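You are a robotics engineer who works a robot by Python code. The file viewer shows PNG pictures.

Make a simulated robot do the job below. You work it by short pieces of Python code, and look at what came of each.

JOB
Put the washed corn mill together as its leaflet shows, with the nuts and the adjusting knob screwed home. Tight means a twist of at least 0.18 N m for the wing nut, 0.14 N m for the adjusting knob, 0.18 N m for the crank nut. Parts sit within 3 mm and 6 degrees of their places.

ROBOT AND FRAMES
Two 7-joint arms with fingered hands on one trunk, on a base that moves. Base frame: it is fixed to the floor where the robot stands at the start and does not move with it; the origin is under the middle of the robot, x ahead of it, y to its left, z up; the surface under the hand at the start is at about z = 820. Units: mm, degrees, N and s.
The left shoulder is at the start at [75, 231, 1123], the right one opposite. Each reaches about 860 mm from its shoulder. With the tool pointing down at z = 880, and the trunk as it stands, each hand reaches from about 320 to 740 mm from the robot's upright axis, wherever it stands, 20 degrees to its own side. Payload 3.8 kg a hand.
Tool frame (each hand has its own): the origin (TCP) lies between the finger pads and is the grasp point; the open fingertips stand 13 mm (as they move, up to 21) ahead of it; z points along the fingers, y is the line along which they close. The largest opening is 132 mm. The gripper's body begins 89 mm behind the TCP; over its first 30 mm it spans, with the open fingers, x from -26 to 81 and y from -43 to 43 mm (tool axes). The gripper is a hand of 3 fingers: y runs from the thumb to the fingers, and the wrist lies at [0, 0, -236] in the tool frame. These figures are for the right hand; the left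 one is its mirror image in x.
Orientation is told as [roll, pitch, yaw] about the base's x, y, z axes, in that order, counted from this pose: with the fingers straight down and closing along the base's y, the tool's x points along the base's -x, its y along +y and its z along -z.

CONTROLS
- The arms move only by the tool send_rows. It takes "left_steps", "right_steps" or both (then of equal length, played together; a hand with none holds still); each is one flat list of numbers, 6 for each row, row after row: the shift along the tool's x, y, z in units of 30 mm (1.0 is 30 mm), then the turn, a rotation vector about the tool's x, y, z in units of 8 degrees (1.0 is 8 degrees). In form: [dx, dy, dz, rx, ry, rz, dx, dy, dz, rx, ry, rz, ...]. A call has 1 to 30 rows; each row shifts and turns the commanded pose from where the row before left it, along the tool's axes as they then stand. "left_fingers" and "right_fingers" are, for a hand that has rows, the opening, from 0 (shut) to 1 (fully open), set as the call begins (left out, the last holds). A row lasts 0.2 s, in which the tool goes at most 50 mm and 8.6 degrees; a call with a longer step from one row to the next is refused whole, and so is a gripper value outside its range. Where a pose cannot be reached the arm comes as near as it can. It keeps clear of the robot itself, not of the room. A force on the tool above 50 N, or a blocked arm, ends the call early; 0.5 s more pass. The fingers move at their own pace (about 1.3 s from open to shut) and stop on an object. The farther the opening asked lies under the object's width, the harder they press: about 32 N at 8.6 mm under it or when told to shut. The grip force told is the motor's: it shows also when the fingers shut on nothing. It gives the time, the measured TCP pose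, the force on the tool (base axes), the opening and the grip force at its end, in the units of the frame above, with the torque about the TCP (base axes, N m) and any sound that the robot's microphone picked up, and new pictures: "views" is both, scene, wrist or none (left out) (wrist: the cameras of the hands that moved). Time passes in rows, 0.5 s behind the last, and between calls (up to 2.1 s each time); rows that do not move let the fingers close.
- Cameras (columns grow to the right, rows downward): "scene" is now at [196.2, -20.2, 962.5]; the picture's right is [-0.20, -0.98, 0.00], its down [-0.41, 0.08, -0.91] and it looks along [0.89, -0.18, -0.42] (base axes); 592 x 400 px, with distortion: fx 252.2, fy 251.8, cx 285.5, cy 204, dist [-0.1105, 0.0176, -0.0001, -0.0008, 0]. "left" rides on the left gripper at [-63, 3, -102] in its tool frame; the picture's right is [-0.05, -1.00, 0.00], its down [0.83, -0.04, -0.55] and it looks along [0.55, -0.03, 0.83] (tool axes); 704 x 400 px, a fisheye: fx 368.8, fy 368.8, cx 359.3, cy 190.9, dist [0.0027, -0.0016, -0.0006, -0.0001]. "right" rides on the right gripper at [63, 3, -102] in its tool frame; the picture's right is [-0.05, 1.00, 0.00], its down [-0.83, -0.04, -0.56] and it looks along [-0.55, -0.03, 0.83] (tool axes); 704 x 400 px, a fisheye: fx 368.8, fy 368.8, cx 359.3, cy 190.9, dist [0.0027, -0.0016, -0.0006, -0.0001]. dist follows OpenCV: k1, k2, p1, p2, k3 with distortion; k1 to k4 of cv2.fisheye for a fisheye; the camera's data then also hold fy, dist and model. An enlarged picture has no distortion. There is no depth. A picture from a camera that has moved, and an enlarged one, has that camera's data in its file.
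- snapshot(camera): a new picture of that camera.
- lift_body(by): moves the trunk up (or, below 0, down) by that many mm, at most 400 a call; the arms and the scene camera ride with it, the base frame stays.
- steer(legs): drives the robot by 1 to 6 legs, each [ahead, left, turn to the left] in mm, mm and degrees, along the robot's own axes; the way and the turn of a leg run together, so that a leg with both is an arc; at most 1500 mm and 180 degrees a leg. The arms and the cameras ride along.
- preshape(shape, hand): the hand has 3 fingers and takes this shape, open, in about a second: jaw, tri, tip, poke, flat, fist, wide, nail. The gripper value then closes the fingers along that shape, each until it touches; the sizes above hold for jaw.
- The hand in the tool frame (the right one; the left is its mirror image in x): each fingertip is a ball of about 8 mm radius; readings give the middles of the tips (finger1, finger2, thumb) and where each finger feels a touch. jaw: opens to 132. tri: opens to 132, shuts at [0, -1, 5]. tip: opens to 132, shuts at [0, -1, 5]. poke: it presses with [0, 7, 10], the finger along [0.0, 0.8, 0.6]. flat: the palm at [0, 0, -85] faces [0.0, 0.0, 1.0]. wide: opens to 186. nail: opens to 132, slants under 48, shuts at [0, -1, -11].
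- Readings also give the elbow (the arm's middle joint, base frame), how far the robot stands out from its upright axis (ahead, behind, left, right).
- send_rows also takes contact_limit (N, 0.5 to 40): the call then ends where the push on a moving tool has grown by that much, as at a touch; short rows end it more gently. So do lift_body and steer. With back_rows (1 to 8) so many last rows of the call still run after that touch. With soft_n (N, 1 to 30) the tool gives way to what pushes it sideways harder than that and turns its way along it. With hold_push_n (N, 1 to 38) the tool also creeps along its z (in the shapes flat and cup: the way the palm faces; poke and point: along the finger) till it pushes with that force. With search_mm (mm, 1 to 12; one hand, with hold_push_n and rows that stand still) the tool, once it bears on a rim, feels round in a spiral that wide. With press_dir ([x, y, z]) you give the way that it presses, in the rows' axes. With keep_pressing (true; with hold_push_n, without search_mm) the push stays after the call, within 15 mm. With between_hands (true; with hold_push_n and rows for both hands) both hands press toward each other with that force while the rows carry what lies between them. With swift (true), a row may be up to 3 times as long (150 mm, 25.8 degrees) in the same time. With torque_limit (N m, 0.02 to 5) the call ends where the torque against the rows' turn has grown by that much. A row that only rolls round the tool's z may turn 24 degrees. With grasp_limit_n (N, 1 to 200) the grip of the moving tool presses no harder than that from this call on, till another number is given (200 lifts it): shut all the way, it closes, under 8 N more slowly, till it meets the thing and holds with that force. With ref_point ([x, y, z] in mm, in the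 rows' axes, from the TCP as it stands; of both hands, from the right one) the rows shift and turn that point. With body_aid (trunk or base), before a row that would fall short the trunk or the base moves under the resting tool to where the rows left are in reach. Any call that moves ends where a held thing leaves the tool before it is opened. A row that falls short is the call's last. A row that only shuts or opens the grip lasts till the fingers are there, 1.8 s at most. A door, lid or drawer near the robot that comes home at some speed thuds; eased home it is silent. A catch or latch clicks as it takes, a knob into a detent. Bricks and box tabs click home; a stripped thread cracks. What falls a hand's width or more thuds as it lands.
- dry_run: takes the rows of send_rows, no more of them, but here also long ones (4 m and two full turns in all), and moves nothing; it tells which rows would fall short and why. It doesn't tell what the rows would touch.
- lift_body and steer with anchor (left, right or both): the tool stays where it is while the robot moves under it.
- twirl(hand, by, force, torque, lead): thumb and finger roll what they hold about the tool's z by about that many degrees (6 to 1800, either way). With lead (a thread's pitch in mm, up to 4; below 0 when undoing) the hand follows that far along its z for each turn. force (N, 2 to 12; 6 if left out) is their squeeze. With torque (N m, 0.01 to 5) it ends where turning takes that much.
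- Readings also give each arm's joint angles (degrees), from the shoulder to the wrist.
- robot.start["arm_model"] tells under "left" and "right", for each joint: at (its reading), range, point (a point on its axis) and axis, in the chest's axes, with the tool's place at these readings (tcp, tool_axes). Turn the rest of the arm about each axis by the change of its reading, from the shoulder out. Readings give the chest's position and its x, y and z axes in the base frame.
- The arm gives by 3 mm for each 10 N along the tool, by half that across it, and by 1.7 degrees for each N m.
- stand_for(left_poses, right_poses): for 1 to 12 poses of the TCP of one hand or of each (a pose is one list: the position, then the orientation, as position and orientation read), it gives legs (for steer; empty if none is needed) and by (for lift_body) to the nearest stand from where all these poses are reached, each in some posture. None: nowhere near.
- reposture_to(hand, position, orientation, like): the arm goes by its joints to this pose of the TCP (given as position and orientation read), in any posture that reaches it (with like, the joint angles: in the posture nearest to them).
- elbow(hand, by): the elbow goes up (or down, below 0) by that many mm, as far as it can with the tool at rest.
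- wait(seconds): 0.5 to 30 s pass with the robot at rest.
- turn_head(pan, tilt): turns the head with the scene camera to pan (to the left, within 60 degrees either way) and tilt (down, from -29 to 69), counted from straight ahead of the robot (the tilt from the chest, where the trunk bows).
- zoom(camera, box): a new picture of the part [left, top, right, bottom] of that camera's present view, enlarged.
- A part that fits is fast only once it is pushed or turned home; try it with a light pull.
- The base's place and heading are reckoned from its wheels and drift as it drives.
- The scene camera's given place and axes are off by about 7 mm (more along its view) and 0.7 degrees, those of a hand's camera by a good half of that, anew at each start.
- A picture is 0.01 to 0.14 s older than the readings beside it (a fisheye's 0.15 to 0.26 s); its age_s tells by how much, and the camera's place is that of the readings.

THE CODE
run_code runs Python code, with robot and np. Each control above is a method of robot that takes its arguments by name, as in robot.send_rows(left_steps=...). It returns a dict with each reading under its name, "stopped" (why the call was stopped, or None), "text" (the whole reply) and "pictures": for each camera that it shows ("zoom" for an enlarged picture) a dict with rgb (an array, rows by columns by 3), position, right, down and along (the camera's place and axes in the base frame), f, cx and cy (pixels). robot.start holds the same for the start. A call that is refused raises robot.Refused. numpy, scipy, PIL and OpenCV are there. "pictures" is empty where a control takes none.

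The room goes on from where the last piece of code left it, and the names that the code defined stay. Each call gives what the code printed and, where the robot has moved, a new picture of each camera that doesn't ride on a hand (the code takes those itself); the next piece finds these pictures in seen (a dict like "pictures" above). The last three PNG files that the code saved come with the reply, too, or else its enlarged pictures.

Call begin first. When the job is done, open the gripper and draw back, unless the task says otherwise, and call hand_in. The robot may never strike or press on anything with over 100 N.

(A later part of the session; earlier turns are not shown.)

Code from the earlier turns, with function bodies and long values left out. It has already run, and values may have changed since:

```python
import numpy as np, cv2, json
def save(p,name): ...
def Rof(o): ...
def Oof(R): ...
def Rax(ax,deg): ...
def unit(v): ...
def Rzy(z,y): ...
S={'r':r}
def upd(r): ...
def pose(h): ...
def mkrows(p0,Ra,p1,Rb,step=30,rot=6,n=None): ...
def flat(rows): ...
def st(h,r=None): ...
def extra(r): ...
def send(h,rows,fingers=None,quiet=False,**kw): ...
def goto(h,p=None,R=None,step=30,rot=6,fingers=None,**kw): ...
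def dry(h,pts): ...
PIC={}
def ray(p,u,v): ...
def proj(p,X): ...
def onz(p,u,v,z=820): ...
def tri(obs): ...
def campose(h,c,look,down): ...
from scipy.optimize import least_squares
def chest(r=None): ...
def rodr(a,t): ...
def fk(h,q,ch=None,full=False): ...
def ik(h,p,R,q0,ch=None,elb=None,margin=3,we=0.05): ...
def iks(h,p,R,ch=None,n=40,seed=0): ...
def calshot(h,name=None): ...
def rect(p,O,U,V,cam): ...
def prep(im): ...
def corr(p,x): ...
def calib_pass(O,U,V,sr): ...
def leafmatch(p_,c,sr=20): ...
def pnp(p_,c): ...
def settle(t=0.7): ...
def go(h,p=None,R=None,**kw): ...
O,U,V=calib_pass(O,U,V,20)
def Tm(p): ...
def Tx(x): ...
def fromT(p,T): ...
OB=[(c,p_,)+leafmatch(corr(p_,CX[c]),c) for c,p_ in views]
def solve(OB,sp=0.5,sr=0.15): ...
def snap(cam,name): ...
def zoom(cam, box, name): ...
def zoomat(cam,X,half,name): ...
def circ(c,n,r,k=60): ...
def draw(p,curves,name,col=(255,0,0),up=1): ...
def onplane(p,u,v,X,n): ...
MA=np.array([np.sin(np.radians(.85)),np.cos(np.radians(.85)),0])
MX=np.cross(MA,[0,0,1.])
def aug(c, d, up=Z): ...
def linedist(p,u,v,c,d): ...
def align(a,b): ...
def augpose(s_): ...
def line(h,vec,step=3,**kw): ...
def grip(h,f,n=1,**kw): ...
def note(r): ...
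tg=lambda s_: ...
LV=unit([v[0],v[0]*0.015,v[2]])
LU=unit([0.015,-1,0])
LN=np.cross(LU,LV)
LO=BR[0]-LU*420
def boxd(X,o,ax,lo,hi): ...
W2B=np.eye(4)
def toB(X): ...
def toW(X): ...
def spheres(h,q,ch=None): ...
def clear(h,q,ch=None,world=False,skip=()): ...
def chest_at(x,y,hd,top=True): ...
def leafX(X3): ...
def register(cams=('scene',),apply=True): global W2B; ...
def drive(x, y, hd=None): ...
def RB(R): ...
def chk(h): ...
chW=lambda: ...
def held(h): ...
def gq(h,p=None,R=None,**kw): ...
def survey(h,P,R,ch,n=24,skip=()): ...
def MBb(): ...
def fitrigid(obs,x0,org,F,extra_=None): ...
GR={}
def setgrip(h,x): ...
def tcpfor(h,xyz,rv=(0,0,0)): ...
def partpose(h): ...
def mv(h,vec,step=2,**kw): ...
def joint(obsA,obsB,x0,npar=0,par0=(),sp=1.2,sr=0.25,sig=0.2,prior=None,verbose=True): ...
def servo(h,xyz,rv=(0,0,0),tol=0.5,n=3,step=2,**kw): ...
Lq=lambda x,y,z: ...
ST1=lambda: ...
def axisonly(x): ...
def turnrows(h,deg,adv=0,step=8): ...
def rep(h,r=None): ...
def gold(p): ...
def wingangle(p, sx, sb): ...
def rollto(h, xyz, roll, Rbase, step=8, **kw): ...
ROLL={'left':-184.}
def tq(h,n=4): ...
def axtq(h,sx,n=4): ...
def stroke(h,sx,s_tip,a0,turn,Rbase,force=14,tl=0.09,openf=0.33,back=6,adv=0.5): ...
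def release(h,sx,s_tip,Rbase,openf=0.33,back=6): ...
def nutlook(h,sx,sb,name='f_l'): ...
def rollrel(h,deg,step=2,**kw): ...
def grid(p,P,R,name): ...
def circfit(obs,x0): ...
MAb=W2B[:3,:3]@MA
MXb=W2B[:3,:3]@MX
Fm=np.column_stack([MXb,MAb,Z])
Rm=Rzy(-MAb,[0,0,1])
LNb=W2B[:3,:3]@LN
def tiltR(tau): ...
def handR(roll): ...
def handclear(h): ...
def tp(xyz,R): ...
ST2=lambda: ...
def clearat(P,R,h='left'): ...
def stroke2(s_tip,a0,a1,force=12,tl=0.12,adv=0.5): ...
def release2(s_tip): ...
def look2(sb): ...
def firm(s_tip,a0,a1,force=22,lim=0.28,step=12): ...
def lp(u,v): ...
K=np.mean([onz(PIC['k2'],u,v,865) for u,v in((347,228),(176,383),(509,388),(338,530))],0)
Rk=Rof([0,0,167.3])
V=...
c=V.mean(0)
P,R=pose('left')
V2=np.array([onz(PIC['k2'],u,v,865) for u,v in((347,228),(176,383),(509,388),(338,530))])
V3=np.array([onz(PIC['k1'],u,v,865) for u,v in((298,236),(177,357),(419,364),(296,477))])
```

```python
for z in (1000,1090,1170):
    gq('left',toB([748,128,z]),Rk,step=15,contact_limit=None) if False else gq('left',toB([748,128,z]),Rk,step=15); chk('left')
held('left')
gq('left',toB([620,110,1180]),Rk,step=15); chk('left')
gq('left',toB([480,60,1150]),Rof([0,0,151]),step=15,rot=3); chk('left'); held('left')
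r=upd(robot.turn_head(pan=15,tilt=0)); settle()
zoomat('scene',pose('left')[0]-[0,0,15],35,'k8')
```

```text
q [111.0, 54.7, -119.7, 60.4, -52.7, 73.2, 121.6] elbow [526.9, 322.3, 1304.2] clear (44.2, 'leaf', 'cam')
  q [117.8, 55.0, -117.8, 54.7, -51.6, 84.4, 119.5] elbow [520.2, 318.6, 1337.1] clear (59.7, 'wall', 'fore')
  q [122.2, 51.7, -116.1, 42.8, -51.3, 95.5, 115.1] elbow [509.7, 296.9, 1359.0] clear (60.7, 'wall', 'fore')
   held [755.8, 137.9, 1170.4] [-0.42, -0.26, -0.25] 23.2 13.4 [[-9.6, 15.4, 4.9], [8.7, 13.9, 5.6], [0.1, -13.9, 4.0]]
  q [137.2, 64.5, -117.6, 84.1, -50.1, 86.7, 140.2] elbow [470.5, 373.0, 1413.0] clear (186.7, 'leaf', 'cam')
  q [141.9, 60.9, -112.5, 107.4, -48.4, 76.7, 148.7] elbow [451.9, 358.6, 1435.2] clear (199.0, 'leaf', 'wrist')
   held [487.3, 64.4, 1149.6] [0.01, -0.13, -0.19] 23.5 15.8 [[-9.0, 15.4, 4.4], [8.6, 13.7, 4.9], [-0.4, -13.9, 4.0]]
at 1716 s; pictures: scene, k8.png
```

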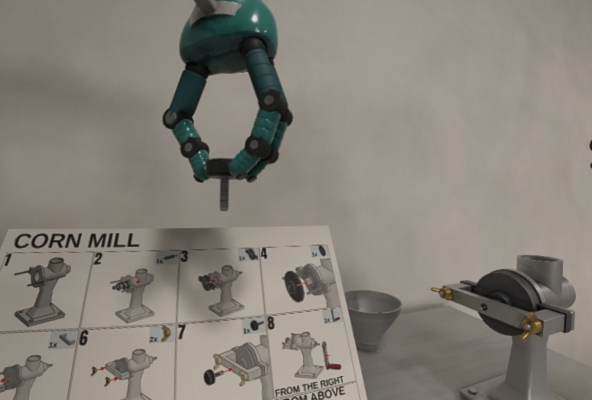

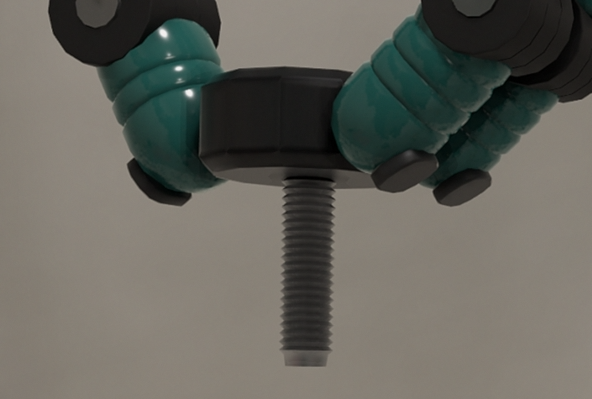

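```python
drive(0,131,0); drive(0,-84)
r=upd(robot.turn_head(pan=15,tilt=15)); settle(); register(); print(W2B)
def reframe():
    global MAb,MXb,Fm,Rm,LNb
    MAb=W2B[:3,:3]@MA; MXb=W2B[:3,:3]@MX; Fm=np.column_stack([MXb,MAb,[0,0,1]]); Rm=Rzy(-MAb,[0,0,1]); LNb=W2B[:3,:3]@LN
reframe(); print(MBb(),MAb); st('left'); st('right'); held('left')
```

```text
>> left_touch: [[-9.1, 14.5, 4.6], [9.2, 15.0, 4.7], [-0.2, -14.1, 4.0]]
at [3.7, 129.1, -0.4] None
   >> left_touch: [[-7.8, 15.2, 5.2], [8.6, 13.7, 5.4], [-0.1, -13.5, 4.1]]
at [-6.9, -86.4, -0.6] None
Traceback (most recent call last):
  File "code165", line 2, in <module>
    r=upd(robot.turn_head(pan=15,tilt=15)); settle(); register(); print(W2B)
                                                      ~~~~~~~~^^
  File "code50", line 11, in register
    X3,W=leafmatch(pw,c,sr=50)
         ~~~~~~~~~^^^^^^^^^^^^
  File "code18", line 5, in leafmatch
    im,m,uv=rect(p_,O,U,V,c); g=prep(im); h=24; X3=[];W=[]
            ~~~~^^^^^^^^^^^^
  File "code16", line 9, in rect
    X=O+gu[...,None]*U+gv[...,None]*V
                       ~~~~~~~~~~~~^~
ValueError: operands could not be broadcast together with shapes (640,880,1) (8,3)
at 1725 s; pictures: scene
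```

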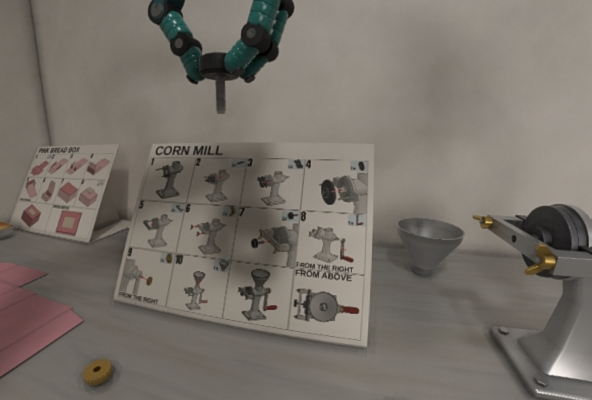

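```python
print(repr(O),repr(U),repr(LO),repr(LU),repr(LV),repr(LN))
np.set_printoptions(precision=5); print(O,U,LO,LU,LV,LN); np.set_printoptions(precision=2)
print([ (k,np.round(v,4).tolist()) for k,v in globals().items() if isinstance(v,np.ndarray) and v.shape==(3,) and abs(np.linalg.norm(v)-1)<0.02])
```

```text
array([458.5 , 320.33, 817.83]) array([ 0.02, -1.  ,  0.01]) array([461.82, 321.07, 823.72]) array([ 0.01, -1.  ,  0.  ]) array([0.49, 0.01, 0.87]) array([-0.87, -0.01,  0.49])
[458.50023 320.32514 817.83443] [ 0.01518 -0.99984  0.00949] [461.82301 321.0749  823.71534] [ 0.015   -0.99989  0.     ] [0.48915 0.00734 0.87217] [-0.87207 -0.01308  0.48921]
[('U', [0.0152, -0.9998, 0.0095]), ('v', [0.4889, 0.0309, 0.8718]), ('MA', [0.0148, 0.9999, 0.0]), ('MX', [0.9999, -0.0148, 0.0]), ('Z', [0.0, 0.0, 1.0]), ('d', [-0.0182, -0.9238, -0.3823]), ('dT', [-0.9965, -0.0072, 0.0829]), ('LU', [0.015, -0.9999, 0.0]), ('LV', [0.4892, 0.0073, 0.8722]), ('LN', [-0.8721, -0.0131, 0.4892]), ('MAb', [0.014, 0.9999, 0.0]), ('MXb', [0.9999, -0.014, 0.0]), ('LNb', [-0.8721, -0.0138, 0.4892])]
at 1725 s; pictures: none, as the robot has not moved
```

```python
d_=OB[0][2]-O; d_=d_-np.outer(d_@U,U); V=unit(d_[np.argmax(np.linalg.norm(d_,axis=1))]); print(V, np.abs(np.cross(d_,V)).max())
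LEAF0=(O.copy(),U.copy(),V.copy())
_reg=register
def register(*a,**k):
    global O,U,V
    O,U,V=[x.copy() for x in LEAF0]; return _reg(*a,**k)
register(); print(W2B)
def reframe():
    global MAb,MXb,Fm,Rm,LNb
    MAb=W2B[:3,:3]@MA; MXb=W2B[:3,:3]@MX; Fm=np.column_stack([MXb,MAb,[0,0,1]]); Rm=Rzy(-MAb,[0,0,1]); LNb=W2B[:3,:3]@LN
reframe(); print(MBb(),MAb); st('left'); st('right'); held('left')
```

```text
[0.5  0.02 0.87] 1.1368683772161603e-13
register [ 5.36 -1.15  0.2   0.99] n 132 med 0.05
[[  1.    -0.02   0.     7.17]
 [  0.02   1.     0.   -10.5 ]
 [  0.     0.     1.     0.  ]
 [  0.     0.     0.     1.  ]]
[ 496.53 -298.06  990.6 ] [-0.  1.  0.]
left p [381.1, 39.9, 1149.8] o [-0.2, 0.2, 178.9] F [0.0, 0.8, -0.3] T [-0.02, 0.03, -0.02] w 23.3 g 15.6 | stop: None
right p [444.1, -360.3, 1170.4] o [0.1, 0.0, 88.8] F [-0.7, 0.3, -0.1] T [0.0, -0.01, -0.01] w 131.9 g 0.1 | stop: None
   held [381.1, 39.9, 1149.8] [-0.47, 0.19, -0.23] 23.3 15.6 [[-8.5, 15.0, 5.1], [8.8, 14.1, 5.1], [-0.3, -13.9, 5.0]]
at 1725 s; pictures: none, as the robot has not moved
```

```python
def setin(h,c,Rloc): GR[h]=(np.array(c,float),Rloc)
Rloc=Rm.T@Fm     # part frame in the tool at roll 0
setin('left',[0.5,1.3,41],Rloc)
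go('left',[390,-50,1085],Rax([1,0,0],45)@handR(0),step=15,rot=4); chk('left')
go('left',*tp([-70,100,35],handR(0)),step=15,rot=4); chk('left'); print(handclear('left'))
go('right',[496,-295,1120],Rof([0,0,90]),step=15); chk('right')
gq('left',*tp([0,66,0],handR(0)),step=8,rot=3,contact_limit=6); ROLL['left']=0; chk('left'); print(handclear('left')); held('left'); print(partpose('left'))
r=upd(robot.turn_head(pan=-15,tilt=15)); settle()
C_=MBb()+Fm@[0,62,0]
zoomat('scene',C_,45,'i_s'); zoomat('right',C_,75,'i_r'); zoomat('left',MBb()+Fm@[0,75,0],120,'i_l')
```

```text
>> left_touch: [[-8.7, 15.0, 5.7], [8.5, 13.7, 5.8], [0.0, -13.4, 4.0]]
  q [114.0, 72.5, -101.6, 118.0, -38.6, 35.7, 131.7] elbow [235.3, 358.8, 1331.5] clear (205.7, 'leaf', 'wrist')
   >> left_touch: [[-9.1, 14.7, 5.3], [9.4, 13.7, 4.8], [0.1, -14.4, 4.1]]
  q [56.1, 46.8, -60.4, 100.2, -17.9, 28.3, 82.2] elbow [257.4, 327.3, 1053.3] clear (96.0, 'leaf', 'fore')
(101.6, [42.0, -10.0, -138.0])
   >> left_touch: [[-8.7, 14.6, 4.7], [9.8, 13.5, 5.0], [-0.3, -15.1, 4.1]]
  q [101.5, 58.6, -68.8, 83.3, 103.1, -102.0, -132.0] elbow [278.2, -489.0, 1286.3] clear (160.7, 'mill', 'cam')
  q [60.9, 33.4, -60.8, 74.9, -17.5, 40.2, 78.3] elbow [292.7, 256.3, 1037.1] clear (16.6, 'leaf', 'fore')
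(21.7, [42.0, -10.0, -138.0])
   held [496.6, -190.5, 990.0] [-0.14, -0.34, -0.47] 23.8 11.2 [[-9.6, 14.8, 5.1], [8.9, 14.1, 5.0], [-0.5, -13.8, 4.4]]
[ 0.87 66.56  0.77 -0.1  -0.1   0.06]
at 1742 s; pictures: scene, i_s.png, i_r.png, i_l.png
```

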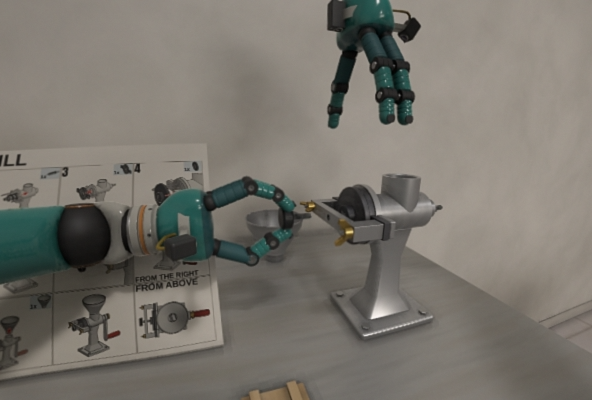

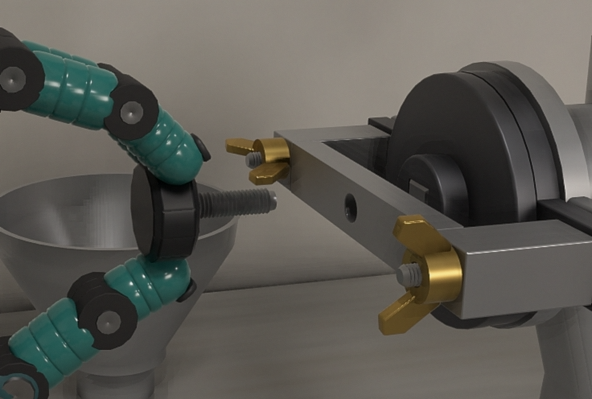

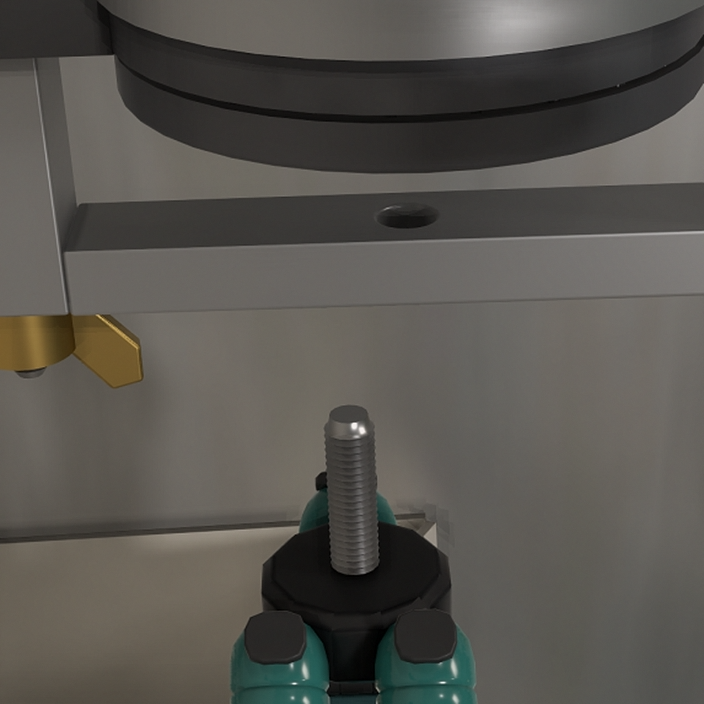

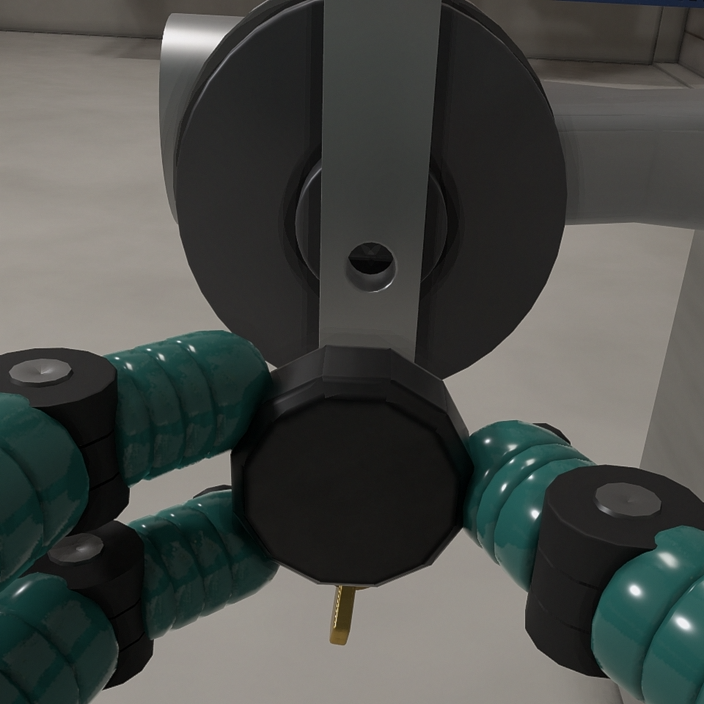

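```python
ps,pr,pl=PIC['i_s'],PIC['i_r'],PIC['i_l']
oA=[(ps,(0,47,0),350,208),(ps,(-58,60,0),402,275),(ps,(58,60,0),251,160),(pr,(0,38,0),407,215),(pl,(0,47,0),372,267)]
oB=[(pr,(0,0,0),349,413),(pr,('s',3.9),325,442),(pr,('s',3.9),374,440),(pr,('s',3.9),331,562),(pr,('s',3.9),379,562),
    (ps,('s',3.9),206,193),(ps,('s',3.9),264,190),(ps,('s',3.9),206,218),(ps,('s',3.9),268,213),(ps,('c',0,2.9),277,202),
    (pr,lambda q:('c',q[0],3.9),355,575),(pl,lambda q:(0,q[0]+13.3,0),352,490)]
x=joint(oA,oB,[0,66,0,0,0,0],1,[29.])
```

```text
pose [ 8.83 68.07  1.06  0.83 -1.27  0.52] sd [ 0.35  0.3   0.32  0.59 34.02  0.52] par [32.19]
res [1.   0.12 0.79 0.66 0.12 0.28 0.09 0.23 0.05 0.19 0.13 0.37 0.01 0.17
 0.26 0.09 0.17]
cams [[-1.36 -3.15 -0.41  0.06 -0.54 -0.17]
 [-7.23 -0.44  2.94  0.2  -0.25 -0.49]
 [-1.58  8.96 -0.6  -0.07 -0.26 -0.11]]
at 1742 s; pictures: none, as the robot has not moved
```

```python
def regmill(obs,apply=True,w=None):
    # obs: (picture, mill point, u, v); shifts and turns W2B about the mill
    global W2B
    c0=MBb()
    def f(x):
        out=[]
        for p,L,u,v in obs:
            o,d=ray(p,u,v); X=c0+[x[0],x[1],0]+Rax([0,0,1],x[2])@Fm@np.array(L,float); out+=list(np.cross(X-o,d)/(2.0 if p['cam']=='scene' else 1.0))
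        return out+[x[2]/1.0]
    s=least_squares(f,[0,0,0.]); print('regmill',s.x,np.linalg.norm(np.array(s.fun[:-1]).reshape(-1,3),axis=1))
    if apply:
        T=np.eye(4); T[:3,:3]=Rax([0,0,1],s.x[2]); T[:3,3]=c0+[s.x[0],s.x[1],0]-T[:3,:3]@c0; W2B=T@W2B; reframe()
regmill(oA); print(MBb(),MAb)
x=joint(oA,oB,[0,66,0,0,0,0],1,[29.]); print(partpose('left'))
```

```text
regmill [-9.64  0.3  -0.32] [0.7  0.18 1.01 0.45 2.1 ]
[ 486.89 -297.76  990.6 ] [0. 1. 0.]
pose [ 9.01 68.09  0.98  0.57  0.69  0.21] sd [ 0.28  0.37  0.32  0.61 22.02  0.44] par [27.68]
res [1.17 0.38 0.57 0.47 0.16 0.51 0.02 0.25 0.06 0.03 0.2  0.48 0.01 0.15
 0.44 0.01 0.13]
cams [[ 0.49 -0.71 -4.43  0.05 -0.37 -0.12]
 [ 0.15 -0.48  1.42  0.15  0.08 -0.06]
 [-0.86 -0.24  0.1   0.02 -0.31 -0.19]]
[10.14 66.29  0.67 -0.1  -0.1   0.38]
at 1742 s; pictures: none, as the robot has not moved
```

```python
setgrip('left',axisonly(x))
servo('left',[0,60,0],step=3); servo('left',[0,53,0],step=2,contact_limit=4); print(handclear('left'))
C_=MBb()+Fm@[0,58,0]
zoomat('scene',C_,35,'i_s'); zoomat('right',C_,60,'i_r'); zoomat('left',MBb()+Fm@[0,65,0],110,'i_l')
```

```text
in tool [-0.62  1.61 39.2 ]
part [-0.25 61.69  0.15 -0.13 -0.3   0.11] F [0.0, 0.14, -0.17]
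part [ 0.28 53.38  1.05  0.17  0.2  -0.49] F [-0.32, 0.05, -0.41]
(19.9, [42.0, -10.0, -138.0])
at 1752 s; pictures: scene, i_s.png, i_r.png, i_l.png
```

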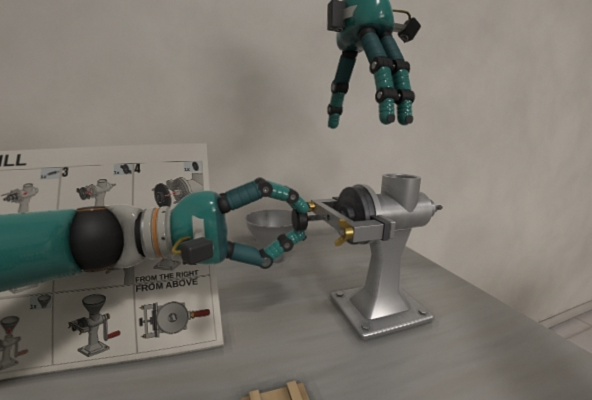

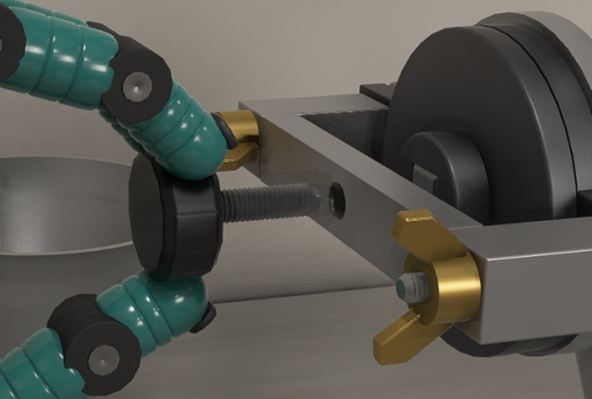

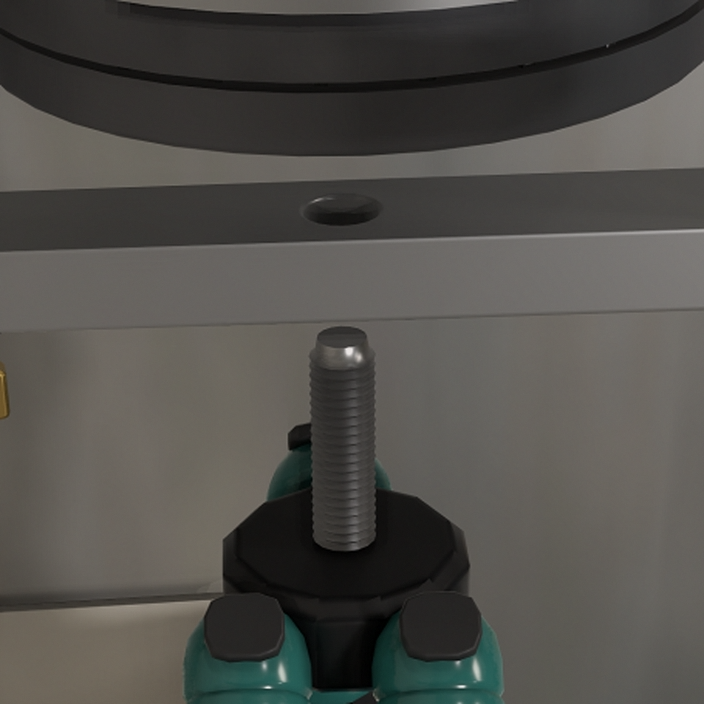

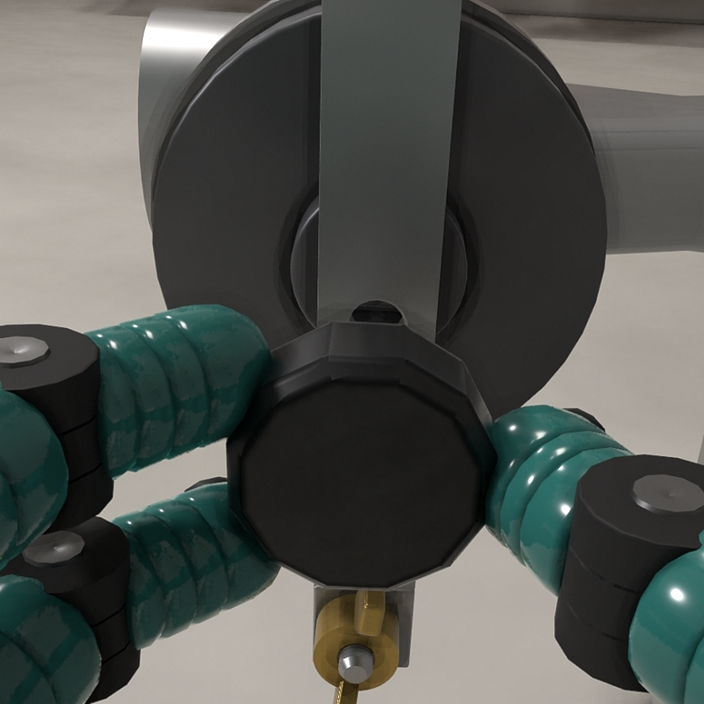

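```python
ps,pr,pl=PIC['i_s'],PIC['i_r'],PIC['i_l']
oA=[(ps,(0,47,0),337,201),(ps,(-58,60,0),403,290),(pr,(0,38,0),342,209),(pl,(58,60,0),355,669),(pl,('c',47,4.1),376,300),(pl,('c',47,4.1),352,318),(pl,('c',47,4.1),404,322)]
oB=[(pr,(0,0,0),342,336),(pr,('s',3.9),309,365),(pr,('s',3.9),375,365),(pr,('s',3.9),313,535),(pr,('s',3.9),376,535),
    (ps,('s',3.9),226,190),(ps,('s',3.9),300,184),(ps,('s',3.9),226,222),(ps,('s',3.9),300,215),
    (pr,lambda q:('c',q[0],3.9),345,551),(pl,lambda q:(0,q[0]+13.3,0),361,480)]
x=joint(oA,oB,[0,53,0,0,0,0],1,[28.]); print(partpose('left'))
```

```text
pose [ 0.23 53.41  0.9  -0.12 -0.01  0.14] sd [ 0.23  0.34  0.31  0.6  59.39  0.42] par [27.21]
res [0.17 0.18 0.04 0.29 0.12 0.19 0.11 0.04 0.01 0.02 0.04 0.01 0.23 0.28
 0.22 0.29 0.03 0.05]
cams [[-0.29  0.09 -0.59  0.25  0.02  0.04]
 [ 0.04 -0.27  0.13  0.06  0.03 -0.05]
 [-1.94  0.25 -1.89 -0.02 -0.04 -0.66]]
[ 0.28 53.38  1.05  0.17  0.2  -0.49]
at 1752 s; pictures: none, as the robot has not moved
```

```python
setgrip('left',axisonly(x))
mv('left',Fm@[-0.2,-3,-0.9],step=1,contact_limit=3)
pp=partpose('left')
mv('left',Fm@[-pp[0]*0.7,-8,-pp[2]*0.7],step=1,contact_limit=3)
zoomat('scene',C_,35,'i_s'); zoomat('right',C_,60,'i_r')
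```

```text
in tool [-0.67  1.46 39.17]
   left done F [-0.3, -0.3, -0.4] -> [-0.05, 0.25, -0.3] T [-0.01, 0.0, 0.02] w 23.8 g 11.4 part [-1.76 50.   -0.2  -0.12  0.    0.14]
   left done F [-0.3, -0.3, 0.4] -> [-0.4, -0.27, -0.05] T [0.03, -0.04, -0.01] w 22.4 g 10.9 part [ 0.47 41.91  0.   -0.12  0.    0.14]
at 1757 s; pictures: scene, i_s.png, i_r.png
```

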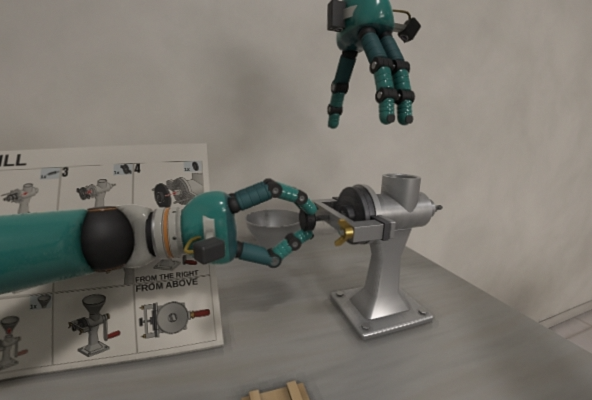

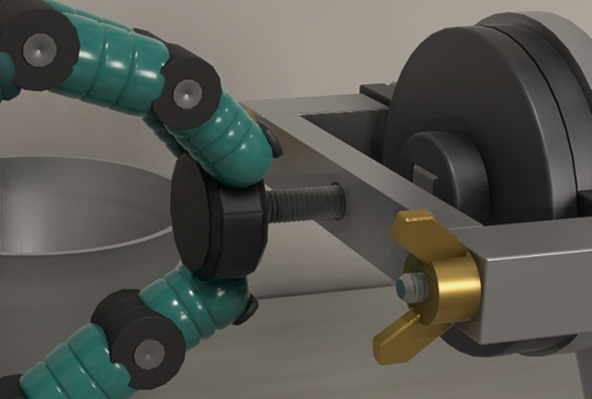

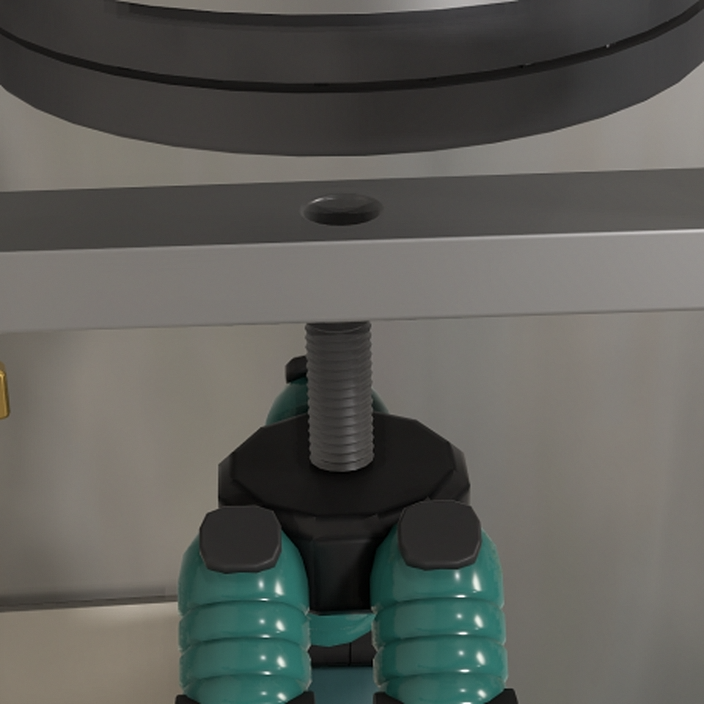

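```python
def kp(h='left'):
    pp=partpose(h); ax=Fm.T@(pose(h)[1]@GR[h][1])[:,1]; return np.r_[pp[:3],np.degrees(ax[[0,2]])].round(2)
RK0=tcpfor('left',[0,0,0])[1].copy()
def handK(roll): return Rax(MAb,roll)@RK0
ROLL['left']=0
r=rollto('left',[0,42,0],120,handK,step=5,contact_limit=5); settle(); rep('left'); print(ROLL,handclear('left'))
for i in range(3):
    r=mv('left',Fm@[0,-6,0],step=1,contact_limit=2.5)
    if r['stopped']: break
zoomat('scene',C_,35,'i_s'); zoomat('right',C_-MAb*10,60,'i_r')
```

```text
pos [ 0.84 42.61 -1.74] tilt [-0.3 -0.1] F [0.04, -0.02, -0.31] T [0.05, 0.05, -0.01] w 18.7 g 11.1 j7 [33.2, 38.2, 164.1] 
{'left': 120.0} (23.6, [-2.0, 43.0, -115.0])
   left done F [-0.4, -0.1, -0.6] -> [0.0, 0.39, -0.29] T [0.01, 0.03, 0.04] w 18.7 g 11.3 part [ -1.    35.81  -0.54  -0.57 119.79   0.21]
   left stop F [-0.4, -1.4, -4.0] -> [-1.16, -0.84, -5.71] T [0.04, 0.04, 0.03] w 18.2 g 16.1 part [  0.55  30.32  -0.57  -0.5  119.8    0.45]
at 1767 s; pictures: scene, i_s.png, i_r.png
```

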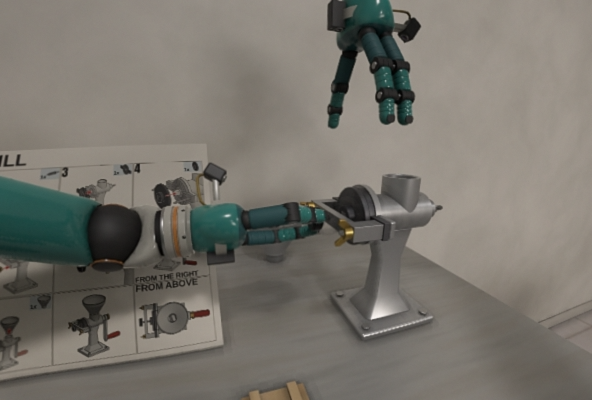

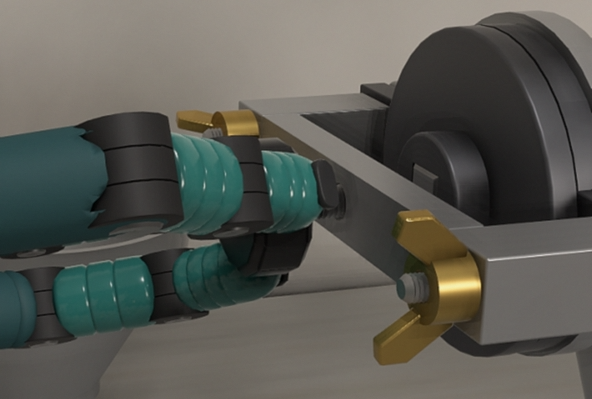

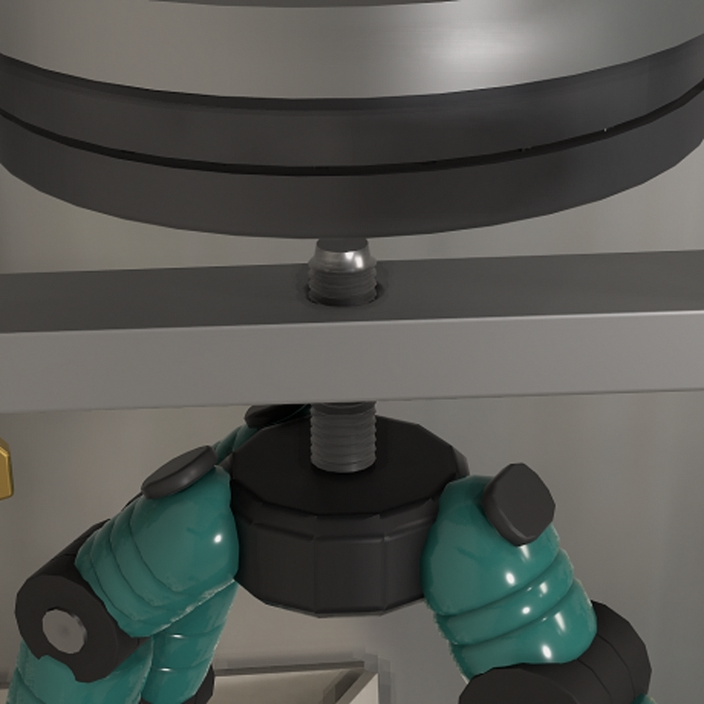

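```python
held('left'); print(S['r']['left_fingertips']); zoomat('left',MBb()+Fm@[0,65,0],110,'i_l')
```

```text
held [485.3, -228.3, 990.1] [-1.16, -0.84, -5.71] 18.2 16.1 [[-10.5, 15.2, 4.5], [9.9, 12.8, 4.2], [0.0, -14.1, 3.7]]
[[-12.2, 15.9, 4.9], [11.9, 15.0, 3.6], [-0.2, -17.2, 2.7]]
at 1767 s; pictures: i_l.png
```

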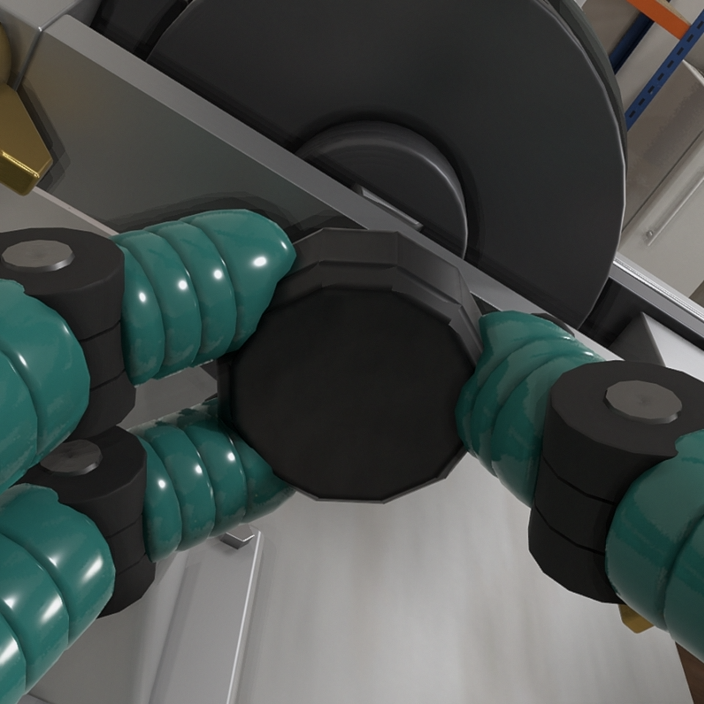

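```python
mv('left',[0,0,-0.9],step=1)
r=upd(robot.send_rows(left_steps=[0.]*6*6,hold_push_n=3)); note(r); settle(); print(kp(),S['r']['left_mean force'])
for k in range(4):
    r=send('left',turnrows('left',50,0,5),quiet=True,hold_push_n=3,torque_limit=0.15); note(r); ROLL['left']-=50; t,F_=axtq('left',0,2); print(ROLL,kp(),'tq',round(t,3),F_,S['r']['left_gripper_width'],handclear('left'),r['stopped'])
    if r['stopped']: break
zoomat('scene',C_,35,'i_s'); zoomat('right',C_-MAb*10,60,'i_r')
```

```text
left done F [-1.1, -0.5, -7.2] -> [-1.74, 0.19, -7.2] T [0.05, 0.0, 0.03] w 18.2 g 16.0 part [  0.47  30.31  -0.47  -0.32 119.89   0.13]
   >> left_touch: [[-9.9, 14.2, 4.6], [9.6, 12.4, 4.3], [-0.7, -13.9, 2.8]]
[ 0.67 30.12 -0.61 -0.57  0.01] [-1.27, 2.29, -5.8]
   >> left_touch: [[-9.1, 14.4, 5.3], [10.2, 13.3, 4.0], [0.2, -14.4, 4.3]]
{'left': 70.0} [ 1.4  30.52 -1.93 -0.49  0.08] tq 0.053 [ 0.3   2.87 -5.23] 18.1 (25.4, [25.0, 27.0, -236.0]) None
   >> left_touch: [[-10.2, 12.7, 4.5], [9.8, 12.7, 3.5], [-0.5, -15.9, 4.0]]
{'left': 20.0} [ 0.12 29.2  -0.58 -0.25  0.05] tq 0.016 [ 0.21  2.21 -4.27] 19.2 (19.5, [42.0, -10.0, -138.0]) None
   >> left_touch: [[-10.0, 12.8, 5.1], [10.5, 11.8, 4.0], [-0.5, -15.3, 4.0]]
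{'left': -30.0} [-0.38 29.7  -0.12 -0.22  0.01] tq 0.019 [ 0.42  3.73 -3.74] 19.1 (22.1, [17.0, -33.0, -236.0]) None
   >> left_touch: [[-9.2, 13.9, 4.3], [9.7, 12.6, 3.3], [0.0, -13.9, 3.3]]
{'left': -80.0} [ 0.11 29.5  -0.29 -0.41 -0.14] tq 0.023 [ 0.21  2.53 -4.36] 19.3 (21.0, [-88.0, -14.0, -140.0]) None
at 1784 s; pictures: scene, i_s.png, i_r.png
```

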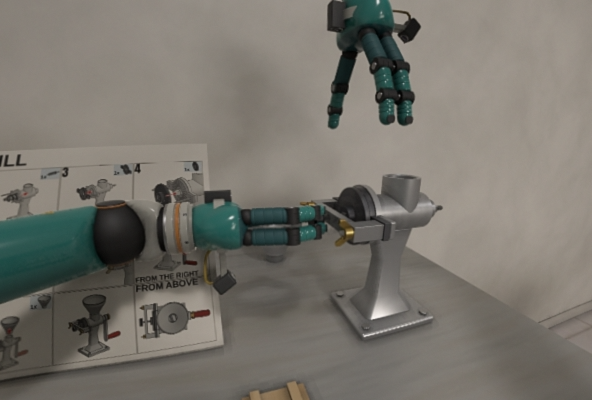

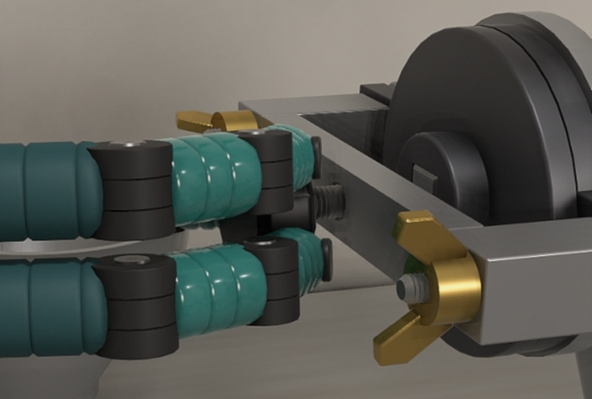

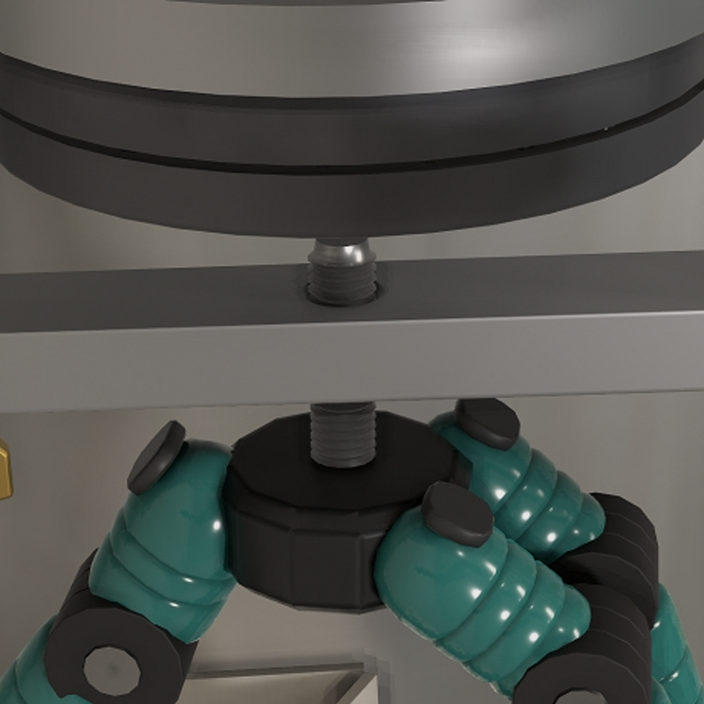

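```python
KS={'s':29.6,'turn':200}
def kstroke(a0=100,a1=-80,force=14,tl=0.10,z=-0.7):
    h='left'
    grip(h,0.31); settle(0.5)
    r=rollto(h,[0,KS['s']+0.5,z],a0,handK,step=8,contact_limit=6); settle(0.5)
    if r['stopped']: print('blocked on way back'); rep(h); return False
    grip(h,0.0,grasp_limit_n=force); settle(0.5); f0=S['r']['left_mean force']
    adv=1.25*(a0-a1)/360
    r=rollto(h,[0,KS['s']-adv,z],a1,handK,step=6,torque_limit=tl); t,F_=axtq(h,0,2)
    KS['turn']+=a0-ROLL[h]; KS['s']-=1.25*(a0-ROLL[h])/360
    print(KS,'roll',ROLL[h],kp(),'tq',round(t,3),'F',f0,F_,'w',S['r']['left_gripper_width'],'stop',r['stopped']); note(r)
    return not r['stopped'] and t<0.08
for i in range(3):
    if not kstroke(): break
zoomat('scene',C_,35,'i_s'); zoomat('right',C_-MAb*10,60,'i_r'); zoomat('left',MBb()+Fm@[0,65,0],110,'i_l')
```

```text
>> left_touch: [[-8.8, 17.2, 4.5], [6.9, 12.2, 5.2], [-0.7, -13.7, 3.8]]
{'s': 28.97326388888889, 'turn': 380.5} roll -80.5 [ 0.78 27.02  1.72  0.09 -0.16] tq 0.037 F [0.82, -0.57, -0.19] [ 1.03 -1.07  3.9 ] w 25.1 stop None
   >> left_touch: [[-8.8, 16.1, 4.2], [8.4, 12.8, 4.7], [0.4, -14.4, 3.8]]
{'s': 28.34826388888889, 'turn': 560.5} roll -80.0 [ 0.19 30.61  6.92  0.05 -0.58] tq 0.017 F [0.41, -0.12, 0.29] [-0.45  5.64  9.48] w 17.7 stop None
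   >> left_touch: [[-10.5, 16.6, 5.6], [7.6, 4.4, 4.9], [-1.5, -13.9, 3.3]]
{'s': 28.027083333333334, 'turn': 653.0} roll 7.5 [10.29 25.43 -2.03 -0.95 -0.06] tq -0.012 F [0.22, -0.37, 0.3] [ 3.46 -2.44 -0.12] w 15.9 stop stopped in row 16 (left hand): the torque grew by the amount asked; the commanded pose is now the measured one
   >> left_touch: [[-12.5, 16.6, 4.8], [4.7, 3.8, 0.8], [-2.7, -11.5, 3.3]]
   >> stopped in row 16 (left hand): the torque grew by the amount asked; the commanded pose is now the measured one
at 1843 s; pictures: scene, i_s.png, i_r.png, i_l.png
```

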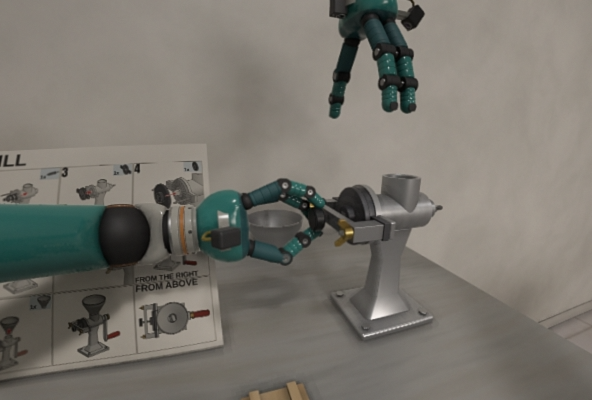

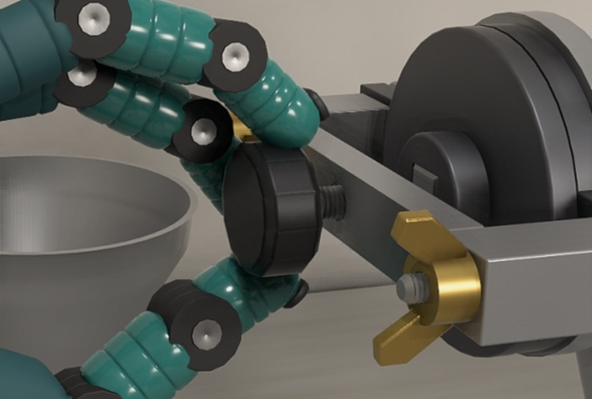

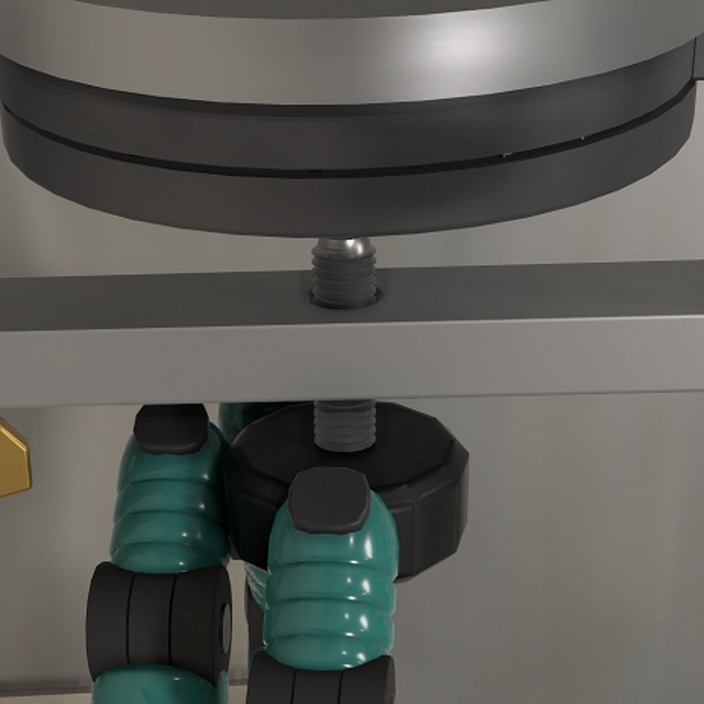

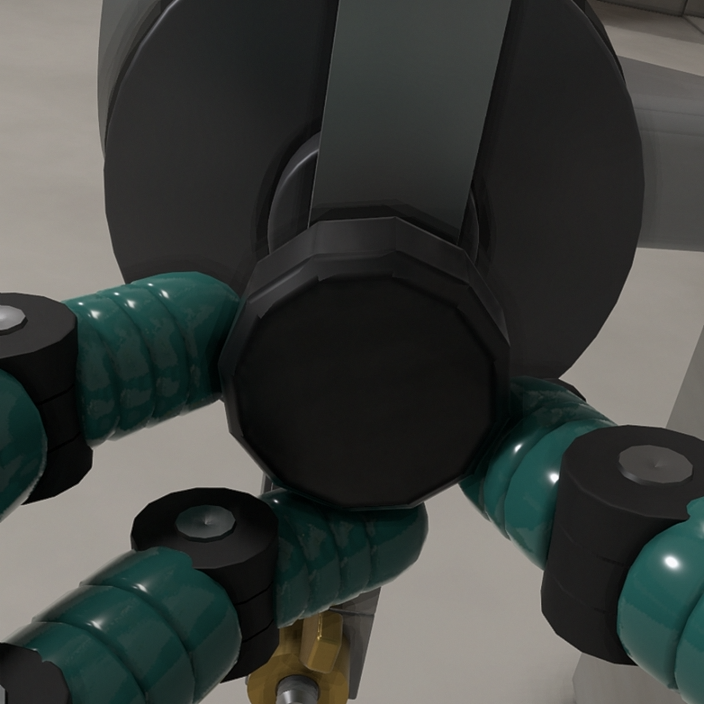

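```python
h='left'
grip(h,0.36); settle(0.7); print(kp(),S['r']['left_mean force'],S['r']['left_fingertips'])
r=rollto(h,[0,KS['s']+0.5,-0.5],ROLL[h],handK,contact_limit=6); settle(0.5); print(kp())
grip(h,0.31)
r=rollto(h,[0,KS['s']+0.5,-0.5],100,handK,step=8,contact_limit=6); settle(0.5); print(kp(),ROLL)
zoomat('left',MBb()+Fm@[0,65,0],110,'i_l'); zoomat('right',C_-MAb*10,60,'i_r')
```

```text
[10.49 26.13  2.87 -0.95 -0.06] [0.13, 0.08, 0.14] [[-12.1, 31.9, 4.3], [12.0, 31.6, 4.7], [0.2, -33.3, 4.1]]
[-2.15 28.39 -3.    0.    0.34]
[-0.01 30.01 -1.25  0.1  -0.55] {'left': 100.5}
at 1853 s; pictures: scene, i_l.png, i_r.png
```

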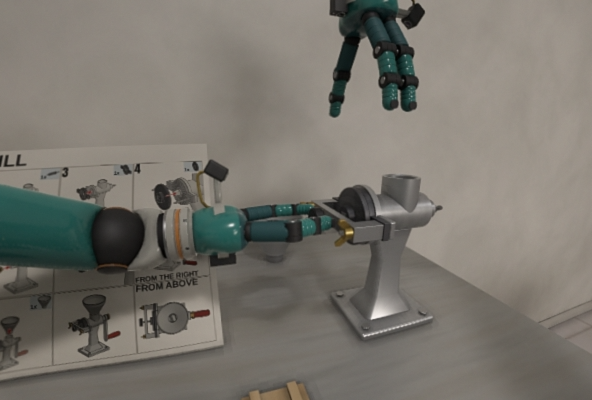

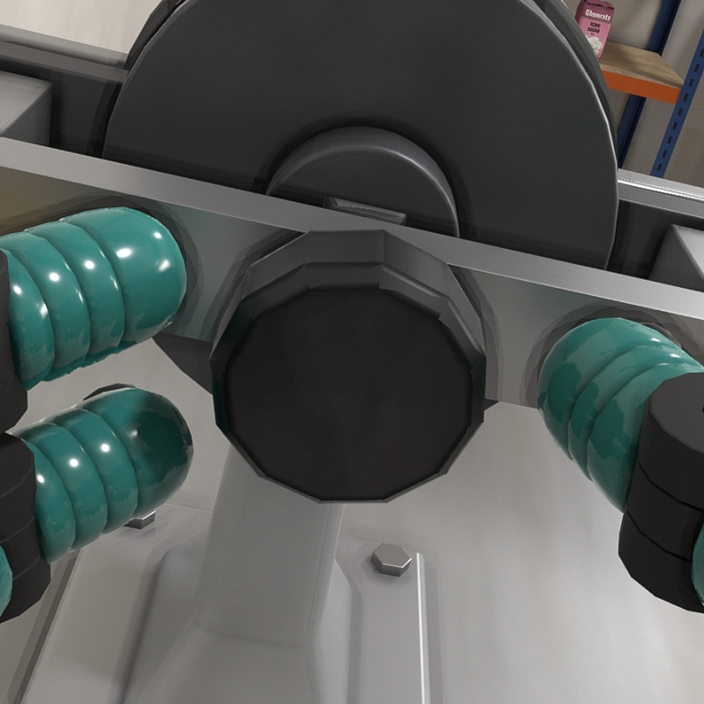

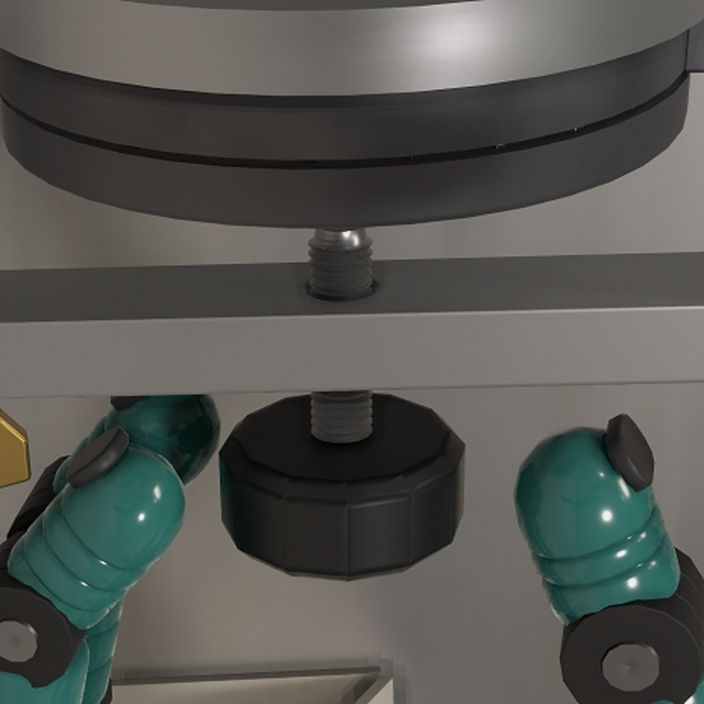

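```python
print(S['r']['text'])
```

```text
clock: 1852.7
left_position: [485.3, -228.6, 988.3]
left_orientation: [-95.3, -79.8, 5.4]
left_force: [0.6, -0.6, 0.1]
left_mean force: [0.46, 0.23, -0.34]
left_ft_torque: [0.01, -0.01, 0.0]
left_gripper_width: 40.0
left_grip_force: 0.1
left_shape: tip
left_fingertips: [[-12.1, 28.2, 6.1], [12.3, 28.7, 4.5], [0.3, -28.6, 4.4]]
left_joint angles: [76.7, 33.2, -88.4, 75.0, 27.5, 37.7, 147.9]
left_elbow: [325.7, 226.9, 1103.7]
right_position: [493.4, -295.1, 1137.0]
right_orientation: [-1.6, 0.1, 90.1]
right_force: [0.5, -0.2, 0.0]
right_mean force: [-0.12, -0.17, -0.38]
right_ft_torque: [0.01, -0.03, 0.0]
right_gripper_width: 131.9
right_grip_force: 0.0
right_shape: jaw
right_fingertips: [[11.9, 74.3, 4.8], [-12.8, 73.5, 5.5], [-0.4, -74.9, 4.1]]
right_joint angles: [102.6, 59.4, -68.0, 84.2, 103.2, -102.8, -131.3]
right_elbow: [277.2, -492.5, 1293.3]
trunk travel left (down, up): [-482.0, -1.0]
robot x, y, heading: [-6.9, -86.4, -0.6]
stands out: [585.0, 280.0, 393.0, 471.0]
chest position: [-21.9, -85.8, 1183.9]
chest axes: [[0.9931, -0.0114, -0.1171], [0.0115, 0.9999, 0.0], [0.1171, -0.0013, 0.9931]]
head pan, tilt: [-15.0, 15.0]
at 1853 s; pictures: none, as the robot has not moved
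```

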